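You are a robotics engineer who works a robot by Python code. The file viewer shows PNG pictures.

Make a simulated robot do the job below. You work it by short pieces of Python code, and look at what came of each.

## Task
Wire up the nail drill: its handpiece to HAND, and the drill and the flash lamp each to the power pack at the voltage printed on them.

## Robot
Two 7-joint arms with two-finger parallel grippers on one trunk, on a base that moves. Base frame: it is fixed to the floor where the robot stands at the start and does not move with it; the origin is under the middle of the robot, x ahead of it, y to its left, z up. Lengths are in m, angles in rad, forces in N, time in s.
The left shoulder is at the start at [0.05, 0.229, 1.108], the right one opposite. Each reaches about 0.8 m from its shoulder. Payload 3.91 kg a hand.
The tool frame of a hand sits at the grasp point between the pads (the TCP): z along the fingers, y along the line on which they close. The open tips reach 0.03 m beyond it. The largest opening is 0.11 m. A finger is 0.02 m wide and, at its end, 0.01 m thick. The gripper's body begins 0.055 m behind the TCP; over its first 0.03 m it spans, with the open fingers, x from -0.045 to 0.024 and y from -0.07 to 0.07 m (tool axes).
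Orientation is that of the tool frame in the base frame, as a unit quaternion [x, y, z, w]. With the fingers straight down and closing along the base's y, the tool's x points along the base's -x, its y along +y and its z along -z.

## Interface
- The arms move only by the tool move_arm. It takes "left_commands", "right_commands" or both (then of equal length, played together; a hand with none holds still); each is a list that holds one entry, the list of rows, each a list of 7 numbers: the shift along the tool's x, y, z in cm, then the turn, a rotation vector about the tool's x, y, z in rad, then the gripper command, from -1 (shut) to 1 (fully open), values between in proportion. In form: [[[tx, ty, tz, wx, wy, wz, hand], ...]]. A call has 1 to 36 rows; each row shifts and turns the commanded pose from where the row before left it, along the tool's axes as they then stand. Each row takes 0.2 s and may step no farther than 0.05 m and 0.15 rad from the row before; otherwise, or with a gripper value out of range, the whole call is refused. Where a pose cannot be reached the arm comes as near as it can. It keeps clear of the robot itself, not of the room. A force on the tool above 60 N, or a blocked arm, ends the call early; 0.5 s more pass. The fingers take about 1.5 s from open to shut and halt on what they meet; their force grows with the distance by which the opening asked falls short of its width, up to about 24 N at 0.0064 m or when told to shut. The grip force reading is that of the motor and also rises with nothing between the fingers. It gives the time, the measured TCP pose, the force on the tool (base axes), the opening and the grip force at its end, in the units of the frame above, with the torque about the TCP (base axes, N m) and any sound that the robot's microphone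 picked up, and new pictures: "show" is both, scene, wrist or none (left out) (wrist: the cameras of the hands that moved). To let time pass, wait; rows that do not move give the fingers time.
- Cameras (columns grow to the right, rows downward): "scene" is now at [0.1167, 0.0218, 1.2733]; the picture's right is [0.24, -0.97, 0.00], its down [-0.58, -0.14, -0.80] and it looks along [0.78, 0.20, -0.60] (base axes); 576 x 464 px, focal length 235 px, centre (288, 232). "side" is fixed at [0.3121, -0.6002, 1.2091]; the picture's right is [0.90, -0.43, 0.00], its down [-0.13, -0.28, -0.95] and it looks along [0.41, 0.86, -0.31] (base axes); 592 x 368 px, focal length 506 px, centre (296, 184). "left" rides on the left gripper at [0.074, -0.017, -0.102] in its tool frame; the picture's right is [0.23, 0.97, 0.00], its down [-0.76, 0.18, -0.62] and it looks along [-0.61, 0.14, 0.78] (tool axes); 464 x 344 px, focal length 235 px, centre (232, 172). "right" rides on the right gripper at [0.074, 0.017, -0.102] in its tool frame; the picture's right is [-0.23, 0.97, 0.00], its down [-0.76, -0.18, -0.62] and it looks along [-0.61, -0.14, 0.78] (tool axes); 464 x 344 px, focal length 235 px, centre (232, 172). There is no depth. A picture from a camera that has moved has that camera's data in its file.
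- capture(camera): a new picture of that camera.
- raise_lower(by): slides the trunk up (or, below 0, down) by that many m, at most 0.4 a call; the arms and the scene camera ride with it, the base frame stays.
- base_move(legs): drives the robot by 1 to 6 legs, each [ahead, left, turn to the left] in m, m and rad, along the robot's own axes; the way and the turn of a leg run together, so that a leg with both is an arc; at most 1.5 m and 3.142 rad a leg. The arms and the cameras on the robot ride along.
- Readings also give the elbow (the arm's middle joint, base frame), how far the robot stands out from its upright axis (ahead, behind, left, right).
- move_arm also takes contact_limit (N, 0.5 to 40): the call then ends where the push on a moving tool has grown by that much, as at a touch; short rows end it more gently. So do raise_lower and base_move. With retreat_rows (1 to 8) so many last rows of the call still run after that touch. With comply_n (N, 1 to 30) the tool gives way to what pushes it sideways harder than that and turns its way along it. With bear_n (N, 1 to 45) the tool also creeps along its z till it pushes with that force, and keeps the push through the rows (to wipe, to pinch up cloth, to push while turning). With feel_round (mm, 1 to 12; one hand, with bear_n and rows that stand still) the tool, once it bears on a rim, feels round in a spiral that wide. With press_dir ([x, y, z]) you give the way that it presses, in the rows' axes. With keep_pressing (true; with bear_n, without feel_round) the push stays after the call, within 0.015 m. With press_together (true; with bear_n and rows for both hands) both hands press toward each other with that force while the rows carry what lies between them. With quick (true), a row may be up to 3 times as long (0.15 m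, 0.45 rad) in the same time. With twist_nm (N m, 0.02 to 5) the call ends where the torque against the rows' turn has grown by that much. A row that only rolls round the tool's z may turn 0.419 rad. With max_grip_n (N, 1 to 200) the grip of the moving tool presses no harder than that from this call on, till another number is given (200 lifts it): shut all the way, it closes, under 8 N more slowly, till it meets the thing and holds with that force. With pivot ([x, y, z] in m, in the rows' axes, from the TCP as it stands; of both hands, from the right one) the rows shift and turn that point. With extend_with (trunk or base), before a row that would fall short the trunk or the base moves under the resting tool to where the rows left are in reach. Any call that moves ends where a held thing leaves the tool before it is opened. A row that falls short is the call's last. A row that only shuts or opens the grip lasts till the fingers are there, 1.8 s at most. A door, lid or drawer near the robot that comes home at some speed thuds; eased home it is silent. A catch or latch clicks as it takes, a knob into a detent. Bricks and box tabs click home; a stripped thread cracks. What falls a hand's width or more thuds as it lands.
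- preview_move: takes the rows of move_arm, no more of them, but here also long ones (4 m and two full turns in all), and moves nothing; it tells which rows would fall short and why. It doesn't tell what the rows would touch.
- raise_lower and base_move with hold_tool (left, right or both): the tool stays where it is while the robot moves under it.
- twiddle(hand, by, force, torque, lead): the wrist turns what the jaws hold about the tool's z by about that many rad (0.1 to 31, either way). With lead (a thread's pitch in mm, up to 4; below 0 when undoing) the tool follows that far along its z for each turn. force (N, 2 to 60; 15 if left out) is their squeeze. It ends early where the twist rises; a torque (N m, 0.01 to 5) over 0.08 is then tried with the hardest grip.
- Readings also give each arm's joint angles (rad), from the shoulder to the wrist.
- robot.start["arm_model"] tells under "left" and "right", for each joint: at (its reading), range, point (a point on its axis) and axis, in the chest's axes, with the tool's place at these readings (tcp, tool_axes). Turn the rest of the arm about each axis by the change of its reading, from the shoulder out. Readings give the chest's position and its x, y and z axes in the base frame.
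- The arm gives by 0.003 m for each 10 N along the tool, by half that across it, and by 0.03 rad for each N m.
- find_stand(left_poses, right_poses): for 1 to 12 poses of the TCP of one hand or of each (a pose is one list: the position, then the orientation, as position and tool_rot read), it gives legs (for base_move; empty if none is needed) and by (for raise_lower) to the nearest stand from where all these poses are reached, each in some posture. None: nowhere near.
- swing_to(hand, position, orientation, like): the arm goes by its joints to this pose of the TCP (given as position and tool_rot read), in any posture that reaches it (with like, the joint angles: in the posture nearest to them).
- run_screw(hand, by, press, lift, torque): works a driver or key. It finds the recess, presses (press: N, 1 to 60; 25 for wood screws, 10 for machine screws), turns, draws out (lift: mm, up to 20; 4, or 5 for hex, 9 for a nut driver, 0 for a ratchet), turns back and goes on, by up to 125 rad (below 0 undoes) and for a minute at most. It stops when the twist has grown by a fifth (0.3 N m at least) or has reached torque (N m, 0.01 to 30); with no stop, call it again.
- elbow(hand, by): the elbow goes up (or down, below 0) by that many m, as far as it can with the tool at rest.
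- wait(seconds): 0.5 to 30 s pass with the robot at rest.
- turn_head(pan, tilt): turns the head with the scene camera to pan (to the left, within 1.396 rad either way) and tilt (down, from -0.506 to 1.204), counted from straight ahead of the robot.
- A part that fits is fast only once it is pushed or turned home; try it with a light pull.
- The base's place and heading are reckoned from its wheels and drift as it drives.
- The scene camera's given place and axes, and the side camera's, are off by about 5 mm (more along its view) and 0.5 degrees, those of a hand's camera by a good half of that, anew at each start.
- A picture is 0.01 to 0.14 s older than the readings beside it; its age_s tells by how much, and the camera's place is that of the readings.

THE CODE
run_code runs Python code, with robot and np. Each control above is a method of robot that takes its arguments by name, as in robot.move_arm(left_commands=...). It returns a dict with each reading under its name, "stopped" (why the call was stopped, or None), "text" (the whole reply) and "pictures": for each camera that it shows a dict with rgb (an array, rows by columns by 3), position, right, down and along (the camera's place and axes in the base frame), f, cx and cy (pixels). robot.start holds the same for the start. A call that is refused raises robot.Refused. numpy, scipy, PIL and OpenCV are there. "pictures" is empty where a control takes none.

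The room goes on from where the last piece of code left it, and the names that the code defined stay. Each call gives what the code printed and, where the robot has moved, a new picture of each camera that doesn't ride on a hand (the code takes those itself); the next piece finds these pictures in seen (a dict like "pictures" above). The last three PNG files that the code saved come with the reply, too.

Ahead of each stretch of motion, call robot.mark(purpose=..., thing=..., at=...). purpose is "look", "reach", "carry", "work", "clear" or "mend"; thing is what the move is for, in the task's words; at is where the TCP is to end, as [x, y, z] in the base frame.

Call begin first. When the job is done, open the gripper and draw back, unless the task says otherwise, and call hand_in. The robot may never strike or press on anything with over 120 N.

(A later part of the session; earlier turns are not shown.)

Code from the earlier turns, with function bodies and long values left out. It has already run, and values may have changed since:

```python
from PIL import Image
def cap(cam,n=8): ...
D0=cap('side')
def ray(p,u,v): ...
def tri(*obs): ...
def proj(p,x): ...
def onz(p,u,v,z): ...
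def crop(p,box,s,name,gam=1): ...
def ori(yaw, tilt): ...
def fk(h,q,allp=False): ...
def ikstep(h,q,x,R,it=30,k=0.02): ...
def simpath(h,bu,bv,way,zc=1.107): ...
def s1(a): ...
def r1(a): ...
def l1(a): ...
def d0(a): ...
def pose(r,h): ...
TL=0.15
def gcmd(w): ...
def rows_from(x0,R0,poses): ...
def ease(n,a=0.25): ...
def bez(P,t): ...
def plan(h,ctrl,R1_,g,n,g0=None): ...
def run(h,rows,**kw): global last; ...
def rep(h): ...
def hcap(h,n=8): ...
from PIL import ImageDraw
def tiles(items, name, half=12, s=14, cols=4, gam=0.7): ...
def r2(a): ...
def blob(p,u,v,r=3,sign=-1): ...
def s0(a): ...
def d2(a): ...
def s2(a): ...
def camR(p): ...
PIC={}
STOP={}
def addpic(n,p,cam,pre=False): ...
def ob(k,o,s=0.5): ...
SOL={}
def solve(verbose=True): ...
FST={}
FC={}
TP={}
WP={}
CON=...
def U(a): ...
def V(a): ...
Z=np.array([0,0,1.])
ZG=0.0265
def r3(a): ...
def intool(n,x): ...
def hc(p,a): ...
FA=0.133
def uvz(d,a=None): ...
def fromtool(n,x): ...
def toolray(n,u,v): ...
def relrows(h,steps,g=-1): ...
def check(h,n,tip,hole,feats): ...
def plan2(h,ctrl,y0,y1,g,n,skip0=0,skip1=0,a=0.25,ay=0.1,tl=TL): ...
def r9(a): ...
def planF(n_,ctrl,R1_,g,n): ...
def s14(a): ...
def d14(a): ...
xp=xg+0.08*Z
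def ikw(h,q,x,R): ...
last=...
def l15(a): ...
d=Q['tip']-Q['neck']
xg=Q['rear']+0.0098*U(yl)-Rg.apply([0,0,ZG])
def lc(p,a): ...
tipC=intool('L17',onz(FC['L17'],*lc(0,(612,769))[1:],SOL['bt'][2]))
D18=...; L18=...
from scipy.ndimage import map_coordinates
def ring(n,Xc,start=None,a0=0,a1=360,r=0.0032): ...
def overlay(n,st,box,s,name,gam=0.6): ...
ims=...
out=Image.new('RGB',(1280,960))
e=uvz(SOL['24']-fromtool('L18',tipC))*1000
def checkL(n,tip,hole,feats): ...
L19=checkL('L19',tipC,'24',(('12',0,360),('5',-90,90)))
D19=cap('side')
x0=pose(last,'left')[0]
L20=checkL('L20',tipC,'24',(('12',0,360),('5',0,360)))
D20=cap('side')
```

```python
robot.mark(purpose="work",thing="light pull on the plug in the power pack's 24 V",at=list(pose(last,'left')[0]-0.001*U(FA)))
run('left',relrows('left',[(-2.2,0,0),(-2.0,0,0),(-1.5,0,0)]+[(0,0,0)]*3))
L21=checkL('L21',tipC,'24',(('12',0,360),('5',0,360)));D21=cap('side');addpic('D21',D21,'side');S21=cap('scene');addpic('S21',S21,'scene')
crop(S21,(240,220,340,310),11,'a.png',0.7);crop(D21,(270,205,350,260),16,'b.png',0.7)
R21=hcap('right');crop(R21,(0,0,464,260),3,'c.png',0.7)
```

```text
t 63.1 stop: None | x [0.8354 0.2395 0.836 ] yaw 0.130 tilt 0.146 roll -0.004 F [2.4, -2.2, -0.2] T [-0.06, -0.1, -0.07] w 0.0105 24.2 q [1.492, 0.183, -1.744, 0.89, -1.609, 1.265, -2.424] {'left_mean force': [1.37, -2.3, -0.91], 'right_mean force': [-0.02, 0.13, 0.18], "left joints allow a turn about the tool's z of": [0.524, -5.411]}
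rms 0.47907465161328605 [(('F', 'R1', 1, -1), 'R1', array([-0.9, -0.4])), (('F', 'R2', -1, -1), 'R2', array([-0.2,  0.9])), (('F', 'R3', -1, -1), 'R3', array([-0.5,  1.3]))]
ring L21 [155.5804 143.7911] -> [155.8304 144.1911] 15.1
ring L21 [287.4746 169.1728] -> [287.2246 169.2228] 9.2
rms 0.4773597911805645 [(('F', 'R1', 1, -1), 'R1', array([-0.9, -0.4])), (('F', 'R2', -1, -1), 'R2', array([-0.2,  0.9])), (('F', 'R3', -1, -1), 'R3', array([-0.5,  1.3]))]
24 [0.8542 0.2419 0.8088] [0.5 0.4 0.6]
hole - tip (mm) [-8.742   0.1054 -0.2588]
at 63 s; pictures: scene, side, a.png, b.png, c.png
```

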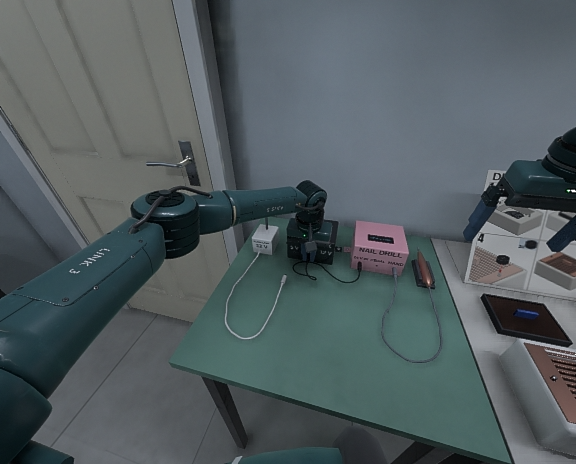

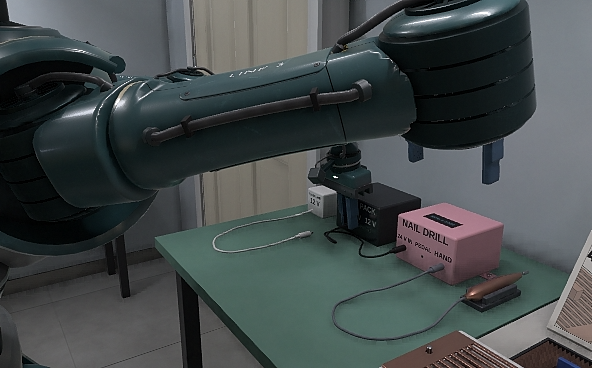

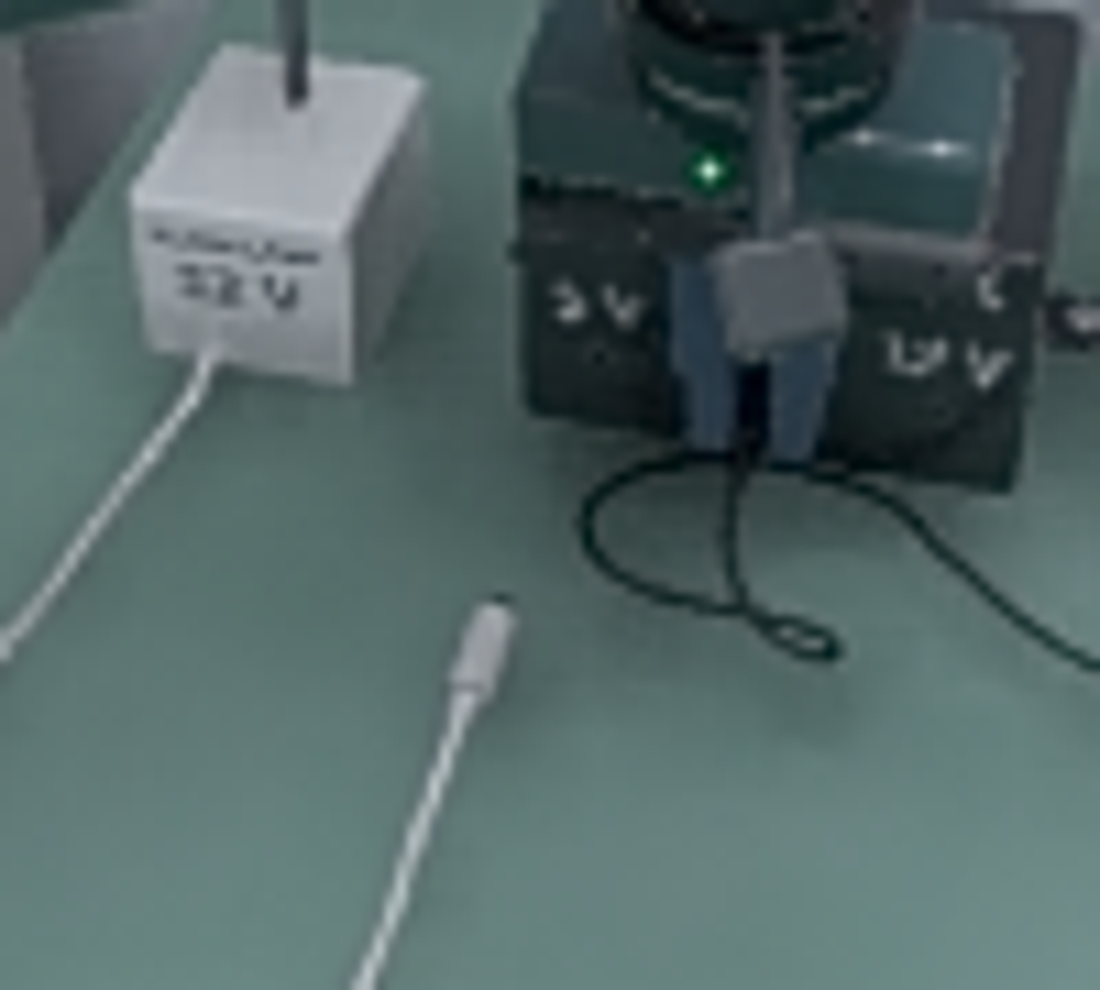

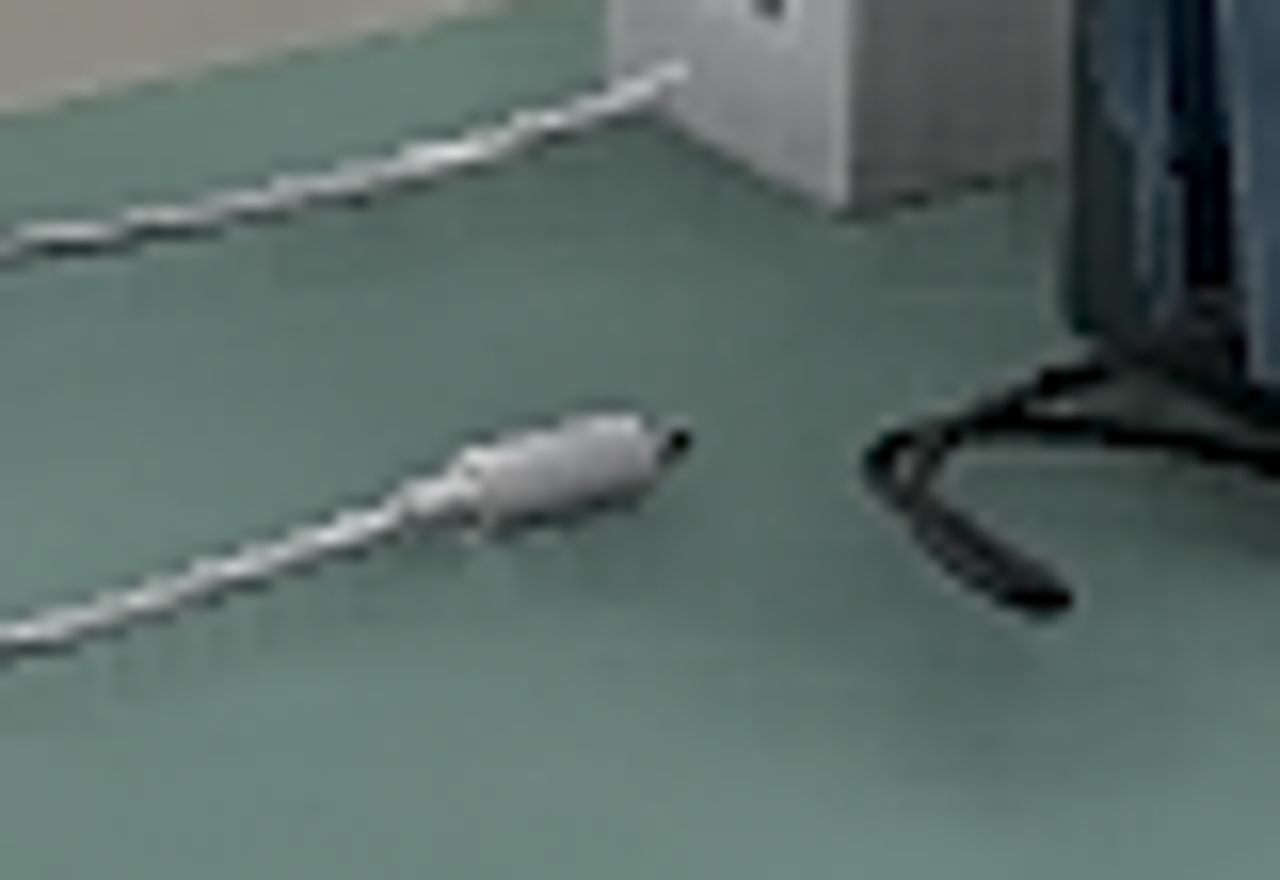

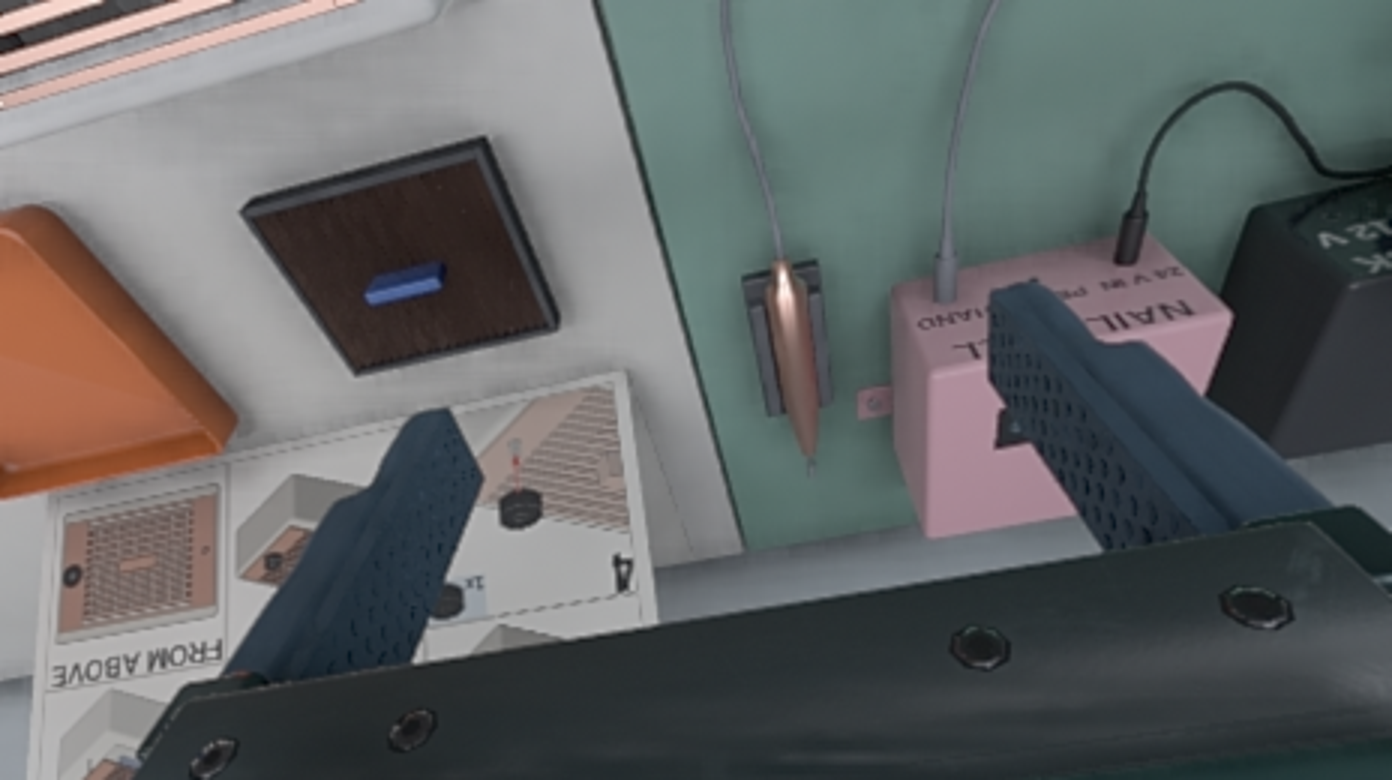

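```python
zt=SOL['bt'][2]
def s21(a): return (S21,240+a[0]/11,220+a[1]/11)
def d21(a): return (D21,270+a[0]/16,205+a[1]/16)
A=[onz(FC['S21'],*s21(a)[1:],zt) for a in ((503,596),(483,652),(462,715))];B=[onz(FC['D21'],*d21(a)[1:],zt) for a in ((688,438),(558,469),(410,503))]
wt=onz(FC['L18'],20+1230/4,60+119/4,zt);print(A,B,wt)
d=A[0]+B[0]-A[2]-B[2];yw=np.arctan2(d[1],d[0]);print(yw)
print('lamp head',tri((FC['S1'],259,200),(FC['D0'],320,137))[0])
xg=(A[1]+B[1])/2-0.002*U(yw)-ori(yw,TL).apply([0,0,ZG]);xp=xg+0.04*Z;x0=pose(last,'left')[0]
robot.mark(purpose="clear",thing="plug in the power pack's 24 V",at=list(x0))
run('left',[[0,0,0,0,0,0,gcmd(0.028)]])
robot.mark(purpose="reach",thing="flash lamp's plug",at=list(xg))
run('left',plan('left',[x0+0.065*Z-0.012*U(FA),xp+0.04*Z,xp],ori(yw,TL),gcmd(0.028),9))
L22=hcap('left');addpic('L22',L22,'left');D22=cap('side');print(xp,STOP['L22'][0])
crop(L22,(145,50,295,180),8,'a.png',0.7);crop(D22,(315,185,405,260),12,'b.png',0.55);crop(L22,(20,60,420,260),3,'c.png',0.6)
```

```text
Traceback (most recent call last):
  File "code41", line 5, in <module>
    A=[onz(FC['S21'],*s21(a)[1:],zt) for a in ((503,596),(483,652),(462,715))];B=[onz(FC['D21'],*d21(a)[1:],zt) for a in ((688,438),(558,469),(410,503))]
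           ~~^^^^^^^
KeyError: 'S21'
at 63 s; pictures: none, as the robot has not moved
```

```python
solve([])
A=[onz(FC['S21'],*s21(a)[1:],zt) for a in ((503,596),(483,652),(462,715))];B=[onz(FC['D21'],*d21(a)[1:],zt) for a in ((688,438),(558,469),(410,503))]
wt=onz(FC['L18'],20+1230/4,60+119/4,zt);print(A,B,wt)
d=A[0]+B[0]-A[2]-B[2];yw=np.arctan2(d[1],d[0]);print(yw)
print('lamp head',tri((FC['S1'],259,200),(FC['D0'],320,137))[0])
xg=(A[1]+B[1])/2-0.002*U(yw)-ori(yw,TL).apply([0,0,ZG]);xp=xg+0.04*Z;x0=pose(last,'left')[0]
assert abs(yw)<0.3 and np.linalg.norm(xg-[0.75,0.283,0.812])<0.01
robot.mark(purpose="clear",thing="plug in the power pack's 24 V",at=list(x0))
run('left',[[0,0,0,0,0,0,gcmd(0.028)]])
robot.mark(purpose="reach",thing="flash lamp's plug",at=list(xg))
run('left',plan('left',[x0+0.065*Z-0.012*U(FA),xp+0.04*Z,xp],ori(yw,TL),gcmd(0.028),9))
L22=hcap('left');addpic('L22',L22,'left');D22=cap('side');print(xp,STOP['L22'][0])
crop(L22,(145,50,295,180),8,'a.png',0.7);crop(D22,(315,185,405,260),12,'b.png',0.55);crop(L22,(20,60,420,260),3,'c.png',0.6)
```

```text
rms 0.47735979152057334 [(('F', 'R1', 1, -1), 'R1', array([-0.9, -0.4])), (('F', 'R2', -1, -1), 'R2', array([-0.2,  0.9])), (('F', 'R3', -1, -1), 'R3', array([-0.5,  1.3]))]
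[array([0.776 , 0.2865, 0.7853]), array([0.7564, 0.2838, 0.7853]), array([0.7356, 0.2806, 0.7853])] [array([0.7775, 0.2874, 0.7853]), array([0.7571, 0.2853, 0.7853]), array([0.7344, 0.2834, 0.7853])] [0.7763 0.286  0.7853]
0.11783661324386302
lamp head [0.8467 0.3934 0.9657]
t 63.6 stop: None | x [0.8333 0.2407 0.8377] yaw 0.130 tilt 0.146 roll -0.004 F [0.2, 0.0, 0.1] T [0.0, -0.01, 0.03] w 0.0278 0.1 q [1.494, 0.19, -1.744, 0.901, -1.611, 1.264, -2.421] {'left_mean force': [1.46, -0.86, -0.35], 'right_mean force': [0.01, 0.03, 0.02], "left joints allow a turn about the tool's z of": [0.524, -5.411]}
t 65.7 stop: None | x [0.7523 0.2815 0.8505] yaw 0.123 tilt 0.145 roll 0.007 F [-0.8, 0.4, -0.3] T [-0.01, 0.0, -0.01] w 0.0278 0.0 q [1.58, 0.52, -1.805, 1.464, -1.665, 1.262, -2.192] {"left joints allow a turn about the tool's z of": [0.698, -5.236]}
[0.7508 0.2839 0.8515] [0.7518 0.2816 0.8506]
at 66 s; pictures: scene, side, a.png, b.png, c.png
```

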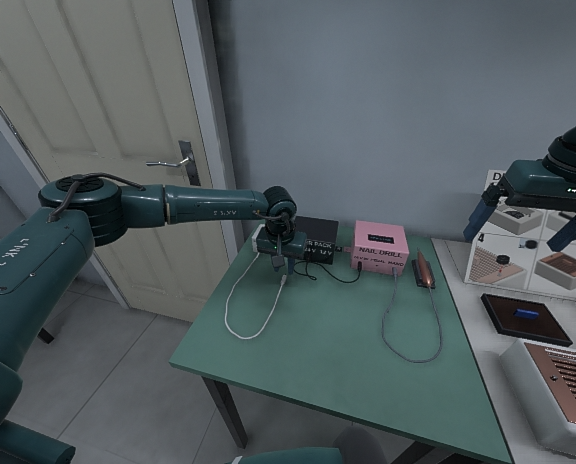

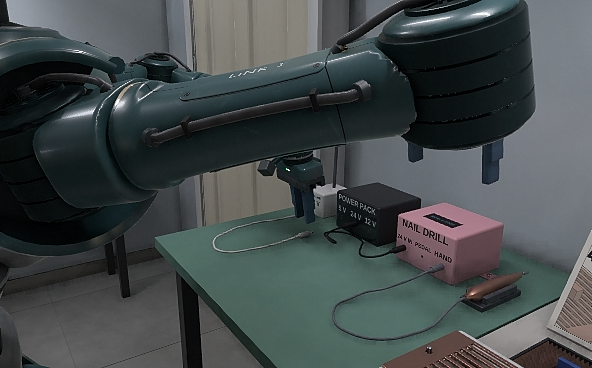

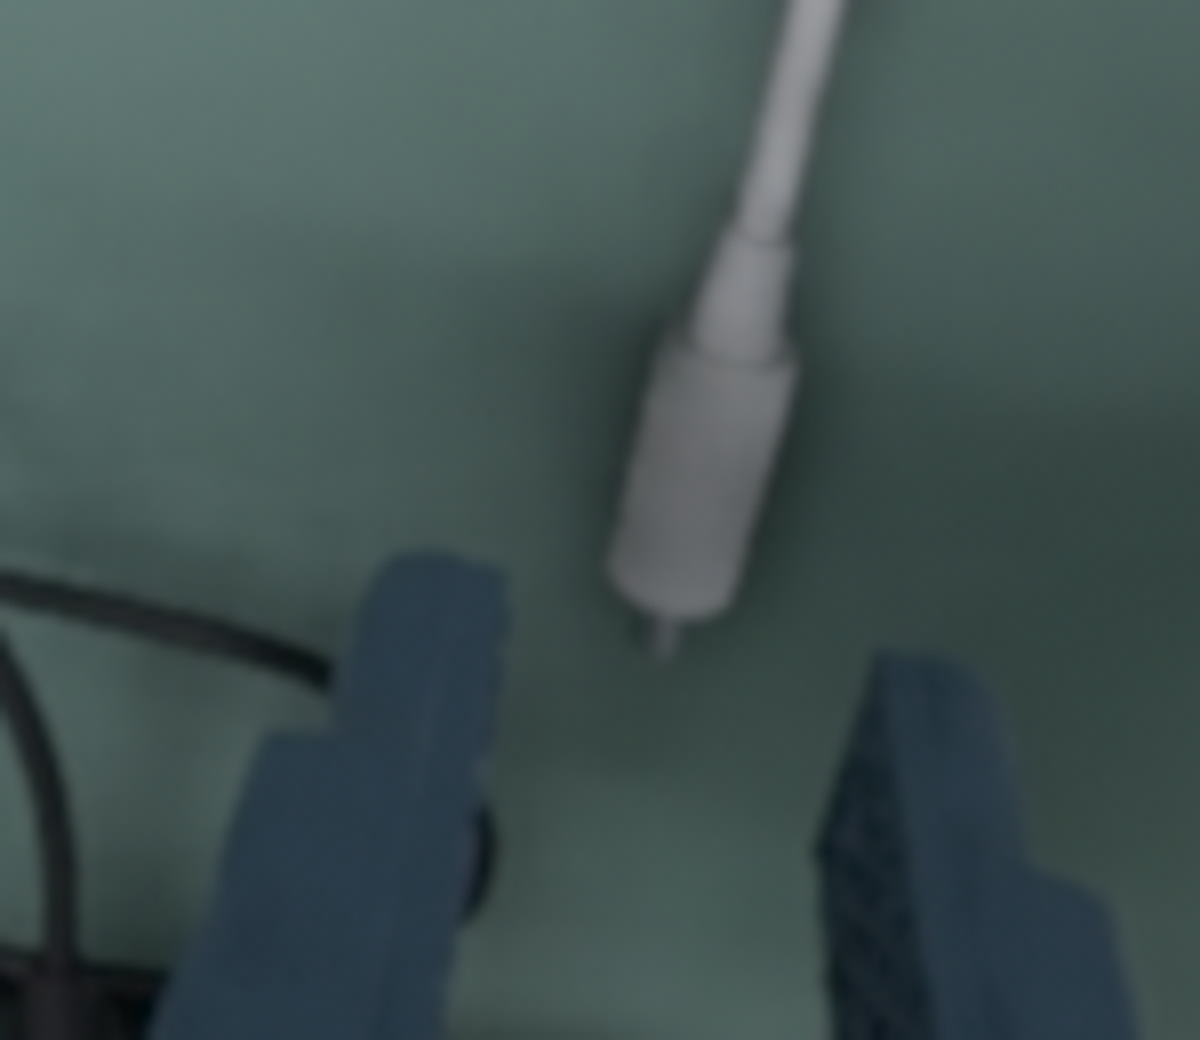

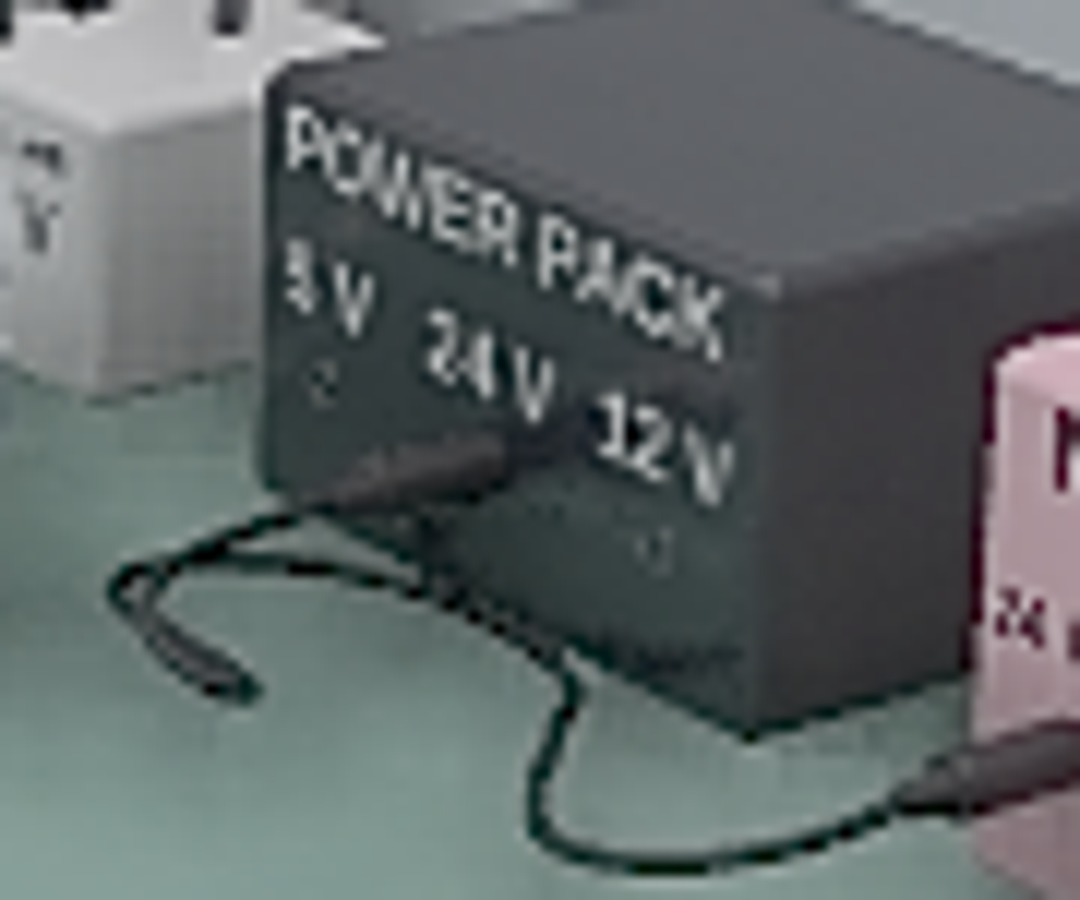

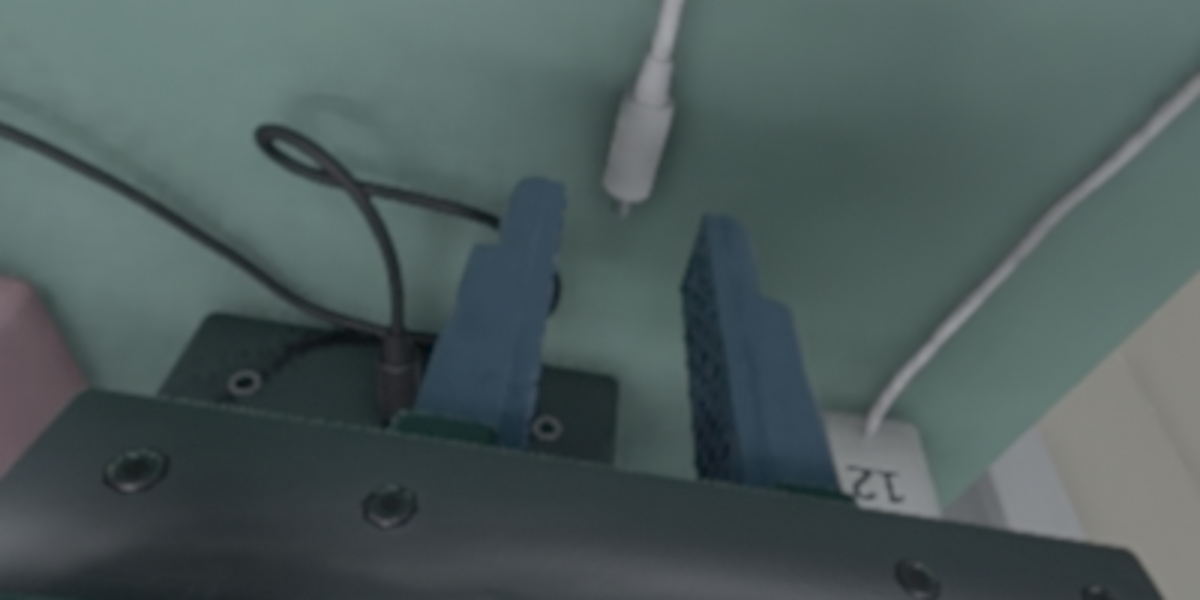

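```python
def l22(a): return (L22,145+a[0]/8,50+a[1]/8)
solve([])
for k in ('12','5'): ob(k,ring('L22',SOL[k]),0.3)
for k,a,b,c in (('wt',(503,596),(688,438),(657,646)),('wc',(483,652),(558,469),(701,465)),('wn',(462,715),(410,503),(763,231))):
    ob(k,s21(a),0.8);ob(k,d21(b),0.6);ob(k,l22(c),0.7)
ob('wt',(L18,20+1230/4,60+119/4),0.8)
CON.append(lambda g:[(g(k)[2]-g('wc')[2])/0.0002 for k in('wt','wn')]+[(g('wc')[2]-g('greyrear')[2])/0.0005])
solve(['wt','wc','wn','12']);zt=SOL['wc'][2]
Q={k:onz(FC['L22'],*l22(a)[1:],zt+dz) for k,a,dz in (('neck',(763,231),0),('rear',(732,343),0),('front',(668,617),0.006),('tip',(657,646),0),('l1',(663,330),0),('l2',(606,572),0),('r1',(801,357),0),('r2',(734,598),0))};print(Q)
d=Q['tip']-Q['neck'];print(np.arctan2(d[1],d[0]),np.linalg.norm(Q['l1']-Q['r1']),np.linalg.norm(Q['l2']-Q['r2']))
d=Q['l2']+Q['r2']-Q['l1']-Q['r1'];print(np.arctan2(d[1],d[0]));print(FST['L22'][0])
print('black bend',tri((FC['L22'],20+262/3,60+134/3),(FC['S21'],*s21((836,652))[1:]),(FC['D21'],*d21((1065,600))[1:])))
```

```text
rms 0.47735979152057334 [(('F', 'R1', 1, -1), 'R1', array([-0.9, -0.4])), (('F', 'R2', -1, -1), 'R2', array([-0.2,  0.9])), (('F', 'R3', -1, -1), 'R3', array([-0.5,  1.3]))]
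ring L22 [101.5474 187.7247] -> [101.5474 187.6747] 11.0
ring L22 [202.5057 202.964 ] -> [202.3557 202.714 ] 8.3
rms 0.47544360251157164 [(('F', 'R1', 1, -1), 'R1', array([-0.9, -0.4])), (('F', 'R2', -1, -1), 'R2', array([-0.2,  0.8])), (('F', 'R3', -1, -1), 'R3', array([-0.5,  1.3]))]
12 [0.8602 0.1963 0.8088] [0.5 0.3 0.6]
wt [0.7763 0.2862 0.7854] [0.6 0.6 0.8]
wc [0.7551 0.2834 0.7854] [0.7 0.7 0.7]
wn [0.7321 0.2805 0.7854] [0.7 0.6 0.8]
{'neck': array([0.7319, 0.2805, 0.7854]), 'rear': array([0.7424, 0.2817, 0.7854]), 'front': array([0.7682, 0.285 , 0.7914]), 'tip': array([0.7761, 0.2864, 0.7854]), 'l1': array([0.7435, 0.2756, 0.7854]), 'l2': array([0.7695, 0.2787, 0.7854]), 'r1': array([0.7415, 0.2879, 0.7854]), 'r2': array([0.7678, 0.2916, 0.7854])}
0.13100753840488685 0.012524225289535697 0.012946682360837066
0.12914712533112682
[0.752  0.2816 0.8506]
black bend (array([0.7811, 0.1981, 0.795 ]), [np.float64(0.002165016636877209), np.float64(0.0015474353510339224), np.float64(0.0030750519101432772)])
at 66 s; pictures: none, as the robot has not moved
```

```python
yw=0.130;Rg=ori(yw,TL)
xg=Q['rear']+0.0108*U(yw)-Rg.apply([0,0,ZG]);xg[2]=0.8130;print(xg)
robot.mark(purpose="reach",thing="flash lamp's plug",at=list(xg))
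run('left',planF('L22',[xg+0.02*Z,xg],Rg,gcmd(0.024),5)+[[0,0,0,0,0,0,-1]])
L23=hcap('left');addpic('L23',L23,'left');D23=cap('side');addpic('D23',D23,'side');print(STOP['L23'][0])
crop(L23,(145,70,295,200),8,'a.png',0.6);crop(D23,(270,205,350,260),16,'b.png',0.7)
```

```text
[0.7492 0.2826 0.813 ]
t 67.8 stop: None | x [0.7497 0.2841 0.8137] yaw 0.130 tilt 0.148 roll -0.002 F [0.1, -0.1, -0.4] T [-0.01, 0.02, 0.0] w 0.0107 24.1 q [1.513, 0.515, -1.826, 1.442, -1.71, 1.194, -2.18] {"left joints allow a turn about the tool's z of": [0.698, -5.236]}
[0.7496 0.2841 0.8131]
at 68 s; pictures: scene, side, a.png, b.png
```

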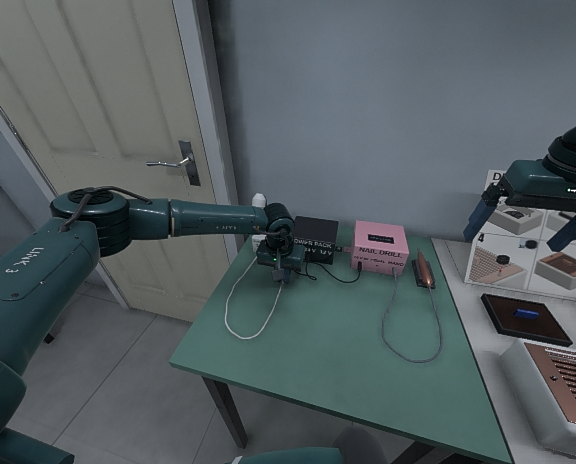

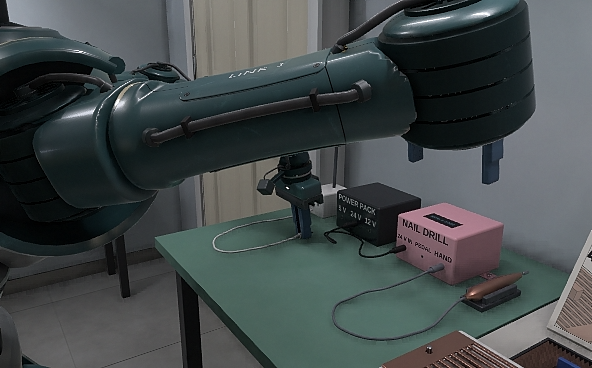

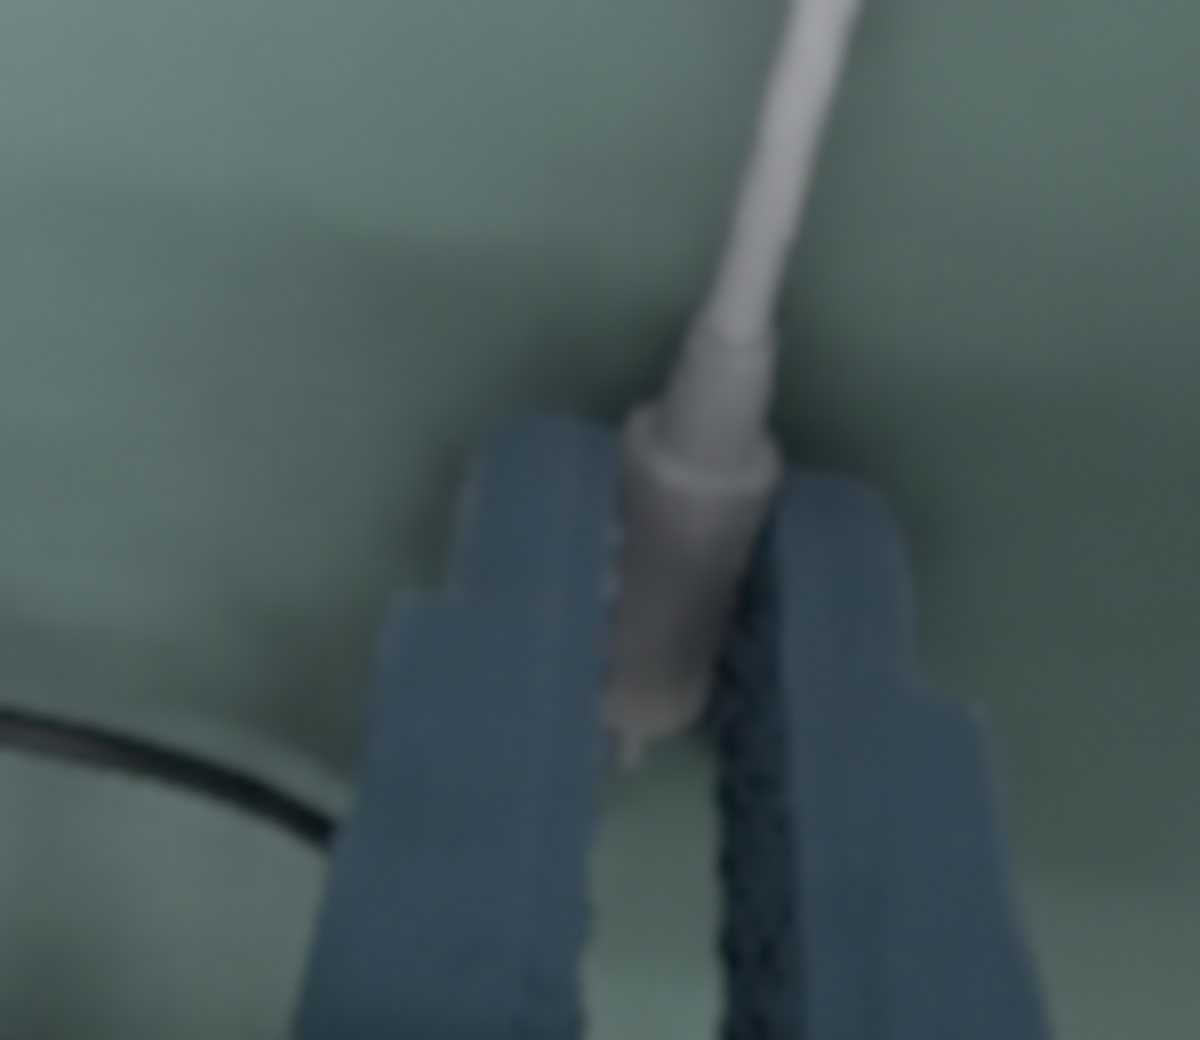

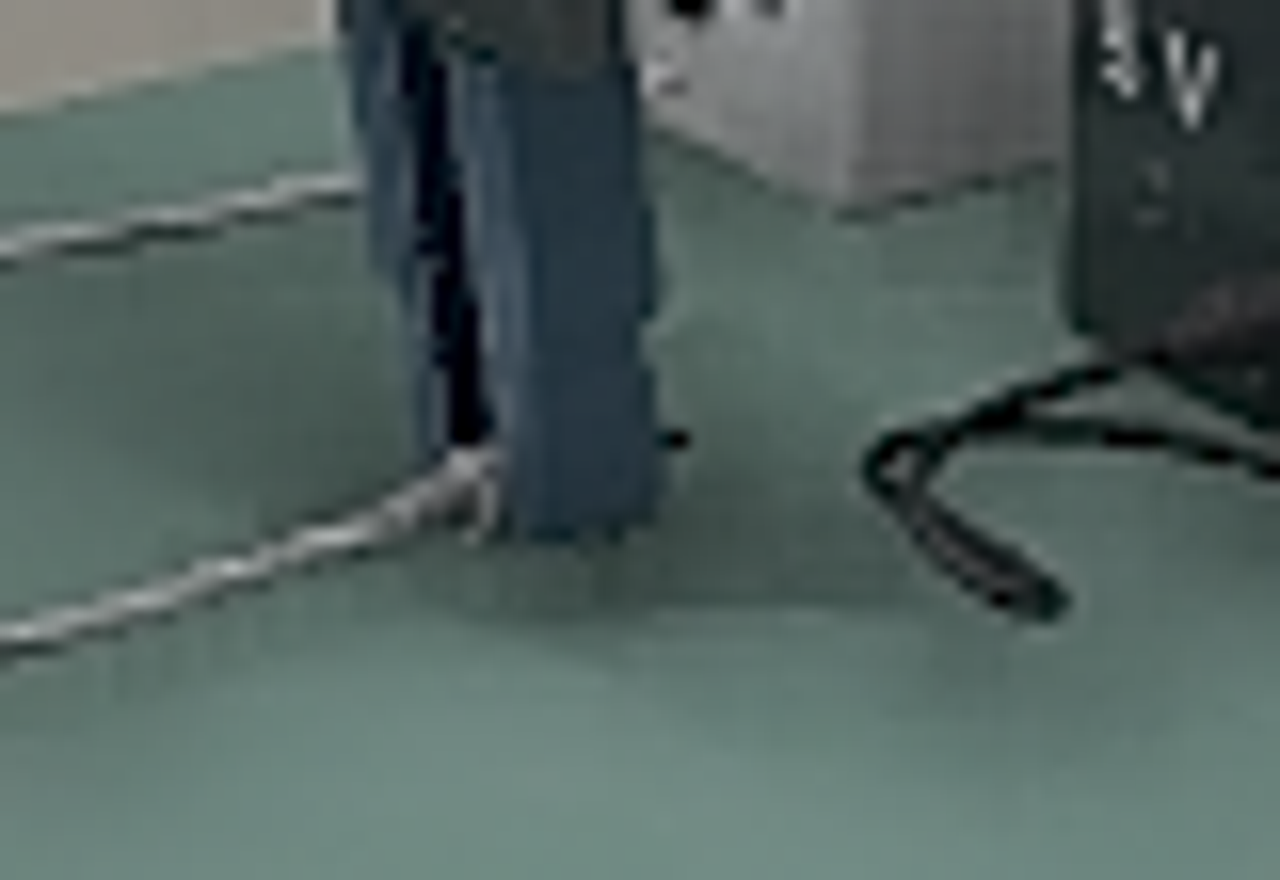

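```python
ob('wt',lc(L23,(619,755)),1.3);ob('wn',lc(L23,(739,325)),1.3);solve(['wt'])
tipW=intool('L23',onz(FC['L23'],*lc(0,(619,755))[1:],SOL['wt'][2]+0.0002));print(tipW,FST['L23'][0])
Ri=ori(FA,0.148);xt=SOL['12']-0.010*U(FA)-Ri.apply(tipW);x0=pose(last,'left')[0]
ctrl=[x0+0.075*Z,[0.775,0.19,0.89],xt-0.025*U(FA)+0.012*Z,xt]
print(np.array([bez([x0]+ctrl,s) for s in ease(12)]))
rows=plan('left',ctrl,Ri,-1,12)
pv=robot.preview_move(left_commands=[rows+[[-2.5,0,0.37,0,0,0,-1]]])['text'];print(pv)
if pv.startswith('every row'):
    robot.mark(purpose="carry",thing="flash lamp's plug to the power pack's 12 V",at=list(xt))
    run('left',rows)
    L24=hcap('left',12);addpic('L24',L24,'left');D24=cap('side');addpic('D24',D24,'side');print(xt,STOP['L24'][0]);R24=hcap('right');addpic('R24',R24,'right')
    crop(L24,(60,60,404,230),4,'a.png',0.6);crop(D24,(315,185,405,260),12,'b.png',0.6);crop(L24,(145,70,295,200),8,'c.png',0.5)
```

```text
rms 0.47804309873234907 [(('F', 'R1', 1, -1), 'R1', array([-0.9, -0.4])), (('F', 'R2', -1, -1), 'R2', array([-0.2,  0.8])), (('F', 'R3', -1, -1), 'R3', array([-0.5,  1.3]))]
wt [0.7763 0.2865 0.7852] [0.6 0.6 0.7]
[-0.022   0.0002  0.0313] [0.7499 0.2836 0.8132]
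[[0.7498 0.2839 0.8193]
 [0.7505 0.2812 0.8338]
 [0.7535 0.2714 0.8523]
 [0.7594 0.2546 0.866 ]
 [0.7673 0.236  0.8717]
 [0.7764 0.2188 0.8711]
 [0.7865 0.205  0.8658]
 [0.797  0.1958 0.8574]
 [0.8079 0.1914 0.848 ]
 [0.8169 0.1906 0.8409]
 [0.8224 0.1911 0.8375]
 [0.8242 0.1913 0.8365]]
every row is in reach
t 70.5 stop: None | x [0.8233 0.19   0.8371] yaw 0.131 tilt 0.153 roll 0.002 F [0.6, 0.4, -1.7] T [-0.02, -0.01, -0.01] w 0.0107 24.4 q [1.499, 0.113, -1.754, 0.935, -1.63, 1.271, -2.306] {"left joints allow a turn about the tool's z of": [0.698, -5.236]}
[0.8242 0.1913 0.8365] [0.8243 0.1904 0.8366]
at 71 s; pictures: scene, side, a.png, b.png, c.png
```

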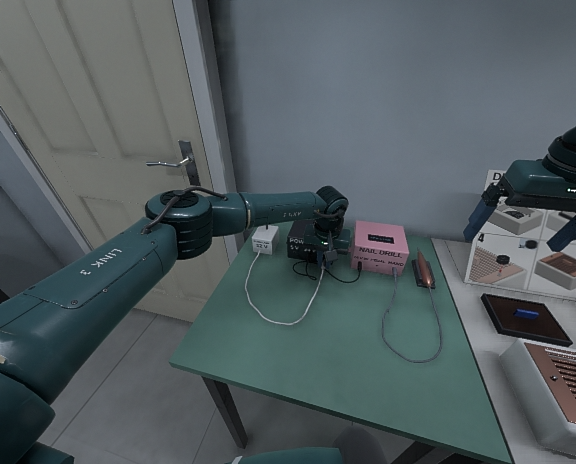

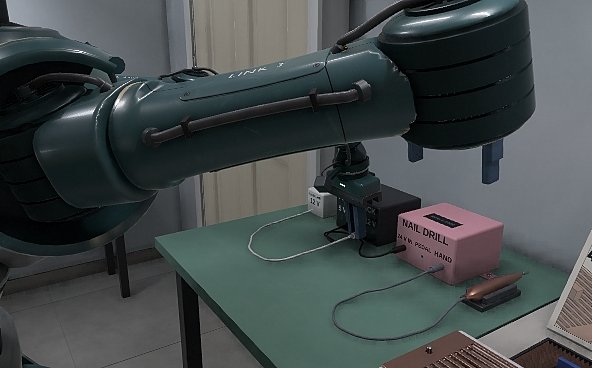

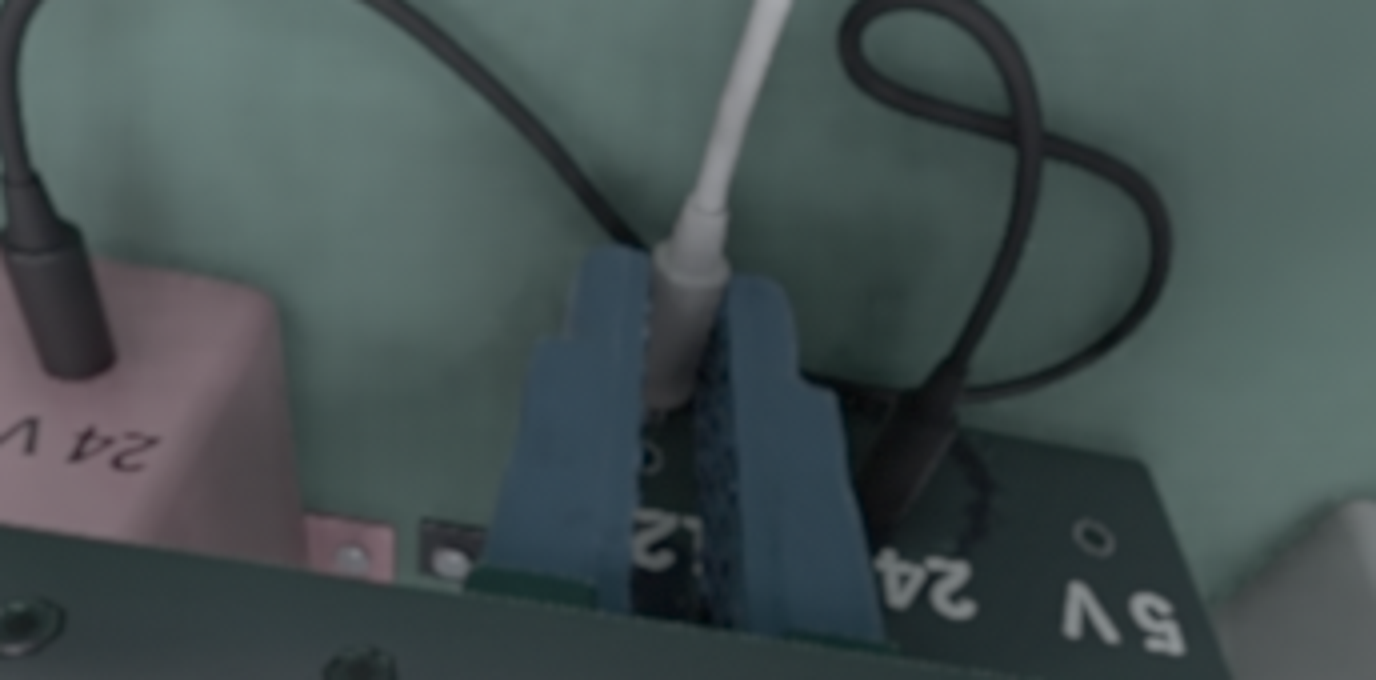

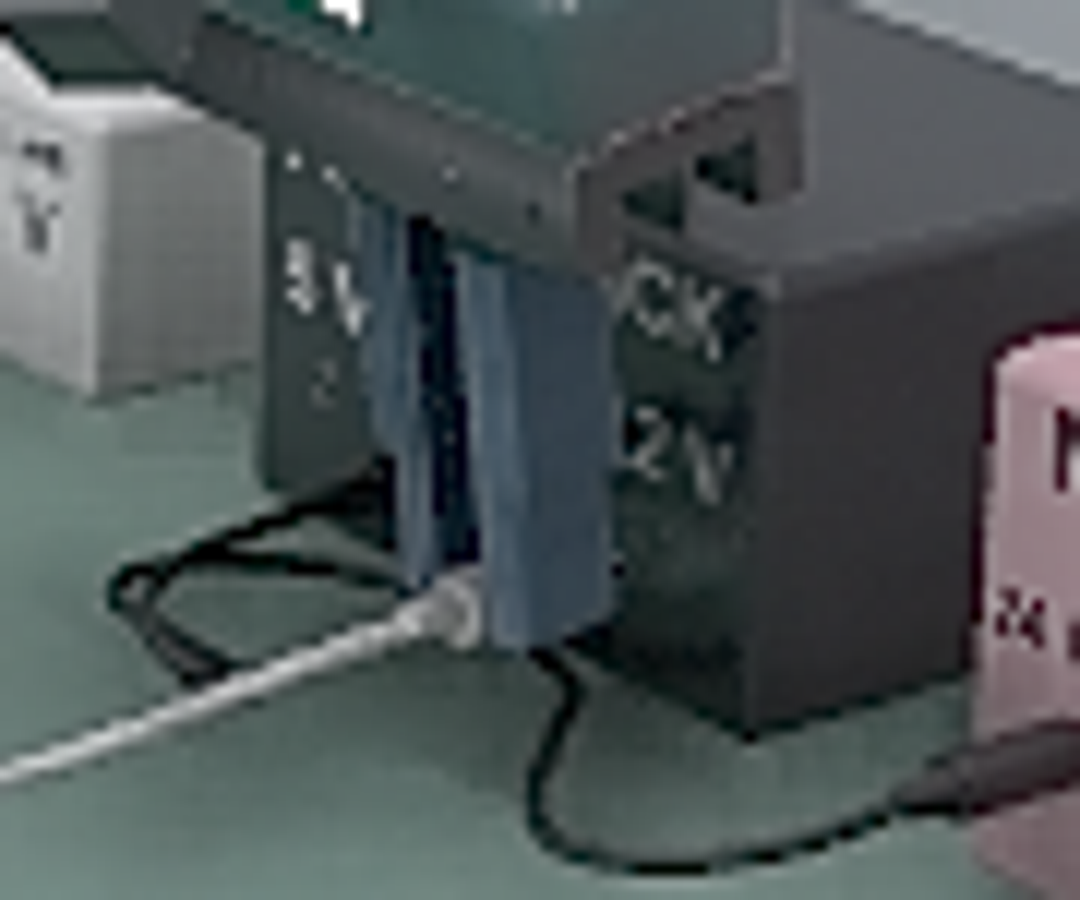

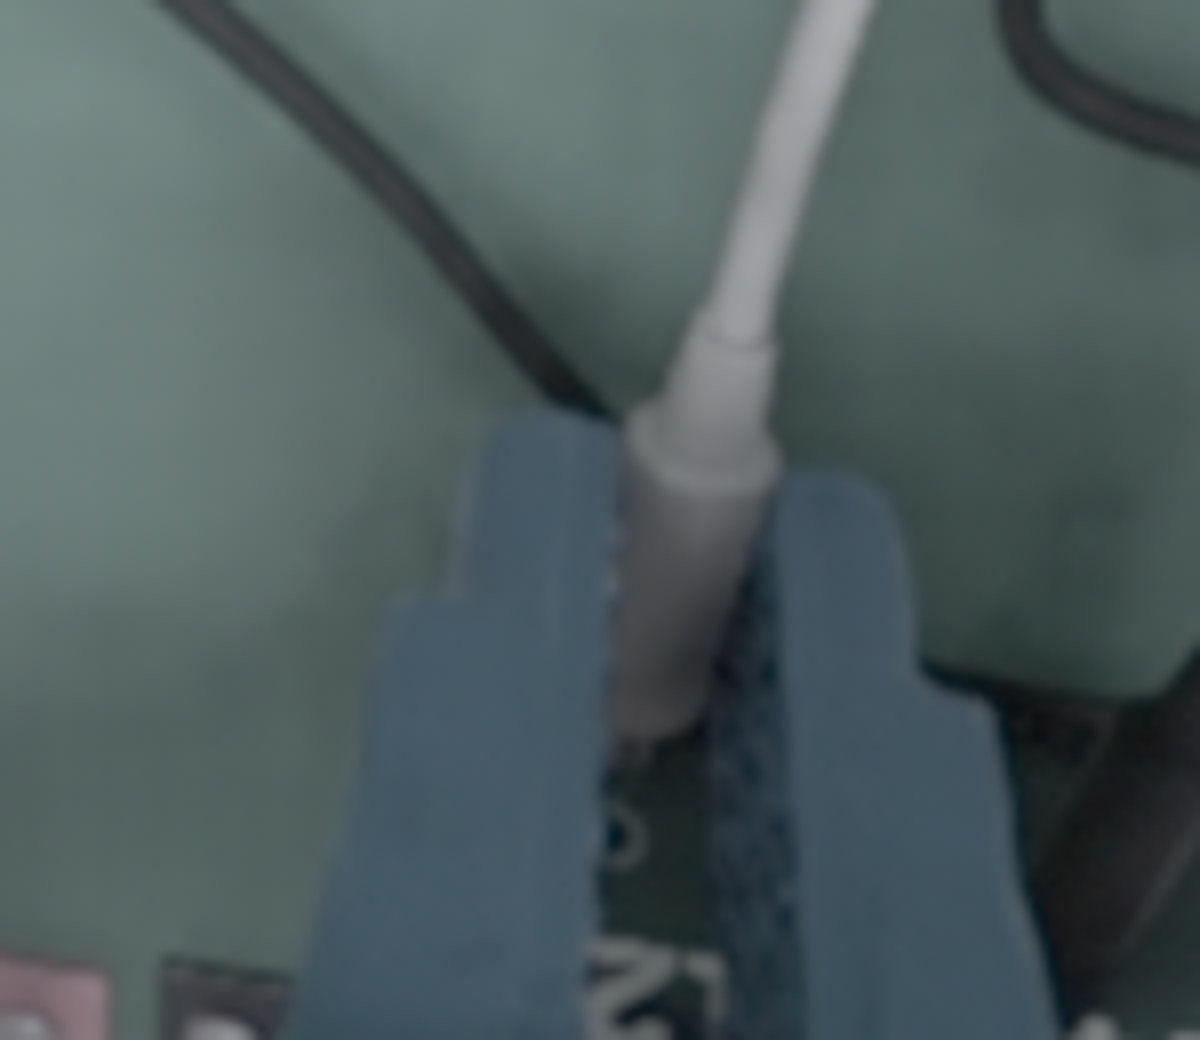

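```python
solve([])
ob('5',ring('L24',SOL['5']),0.25);ob('12',ring('L24',SOL['12'],a0=-70,a1=70),0.35)
ob(('T','L24','ff'),(D24,315+613/12,185+612/12),0.5)
solve([]);e=uvz(SOL['12']-fromtool('L24',tipW))*1000;print(e)
assert 8<e[0]<12 and abs(e[1:]).max()<2.5
run('left',relrows('left',[(3.5,e[1]*.75,e[2]*.75),(2.6,e[1]*.25,e[2]*.25),(e[0]-6.1-2.2,0,0)]))
L25=checkL('L25',tipW,'12',(('5',0,360),));D25=cap('side')
crop(L25,(185,125,265,200),13,'a.png',0.45);crop(D25,(315,185,405,260),12,'b.png',0.6)
```

```text
rms 0.47804309873234907 [(('F', 'R1', 1, -1), 'R1', array([-0.9, -0.4])), (('F', 'R2', -1, -1), 'R2', array([-0.2,  0.8])), (('F', 'R3', -1, -1), 'R3', array([-0.5,  1.3]))]
ring L24 [334.4054 193.7906] -> [333.5554 194.4406] 9.4
ring L24 [221.0751 173.536 ] -> [220.6251 174.336 ] 7.6
rms 0.47548074181891714 [(('F', 'R1', 1, -1), 'R1', array([-0.9, -0.4])), (('F', 'R2', -1, -1), 'R2', array([-0.2,  0.8])), (('F', 'R3', -1, -1), 'R3', array([-0.5,  1.3]))]
[10.6311  0.7207 -0.0751]
t 71.5 stop: None | x [0.8305 0.191  0.8364] yaw 0.131 tilt 0.153 roll 0.002 F [0.0, -1.0, 0.1] T [0.03, 0.02, 0.01] w 0.0107 24.3 q [1.492, 0.087, -1.749, 0.871, -1.623, 1.272, -2.344] {"left joints allow a turn about the tool's z of": [0.524, -5.236]}
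rms 0.47548074136112084 [(('F', 'R1', 1, -1), 'R1', array([-0.9, -0.4])), (('F', 'R2', -1, -1), 'R2', array([-0.2,  0.8])), (('F', 'R3', -1, -1), 'R3', array([-0.5,  1.3]))]
ring L25 [338.6748 189.7189] -> [338.6748 188.6689] 9.4
rms 0.474663694695713 [(('F', 'R1', 1, -1), 'R1', array([-0.9, -0.4])), (('F', 'R2', -1, -1), 'R2', array([-0.2,  0.9])), (('F', 'R3', -1, -1), 'R3', array([-0.5,  1.3]))]
12 [0.8603 0.1963 0.8088] [0.5 0.3 0.5]
hole - tip (mm) [2.923  0.5003 0.2453]
at 71 s; pictures: scene, side, a.png, b.png
```

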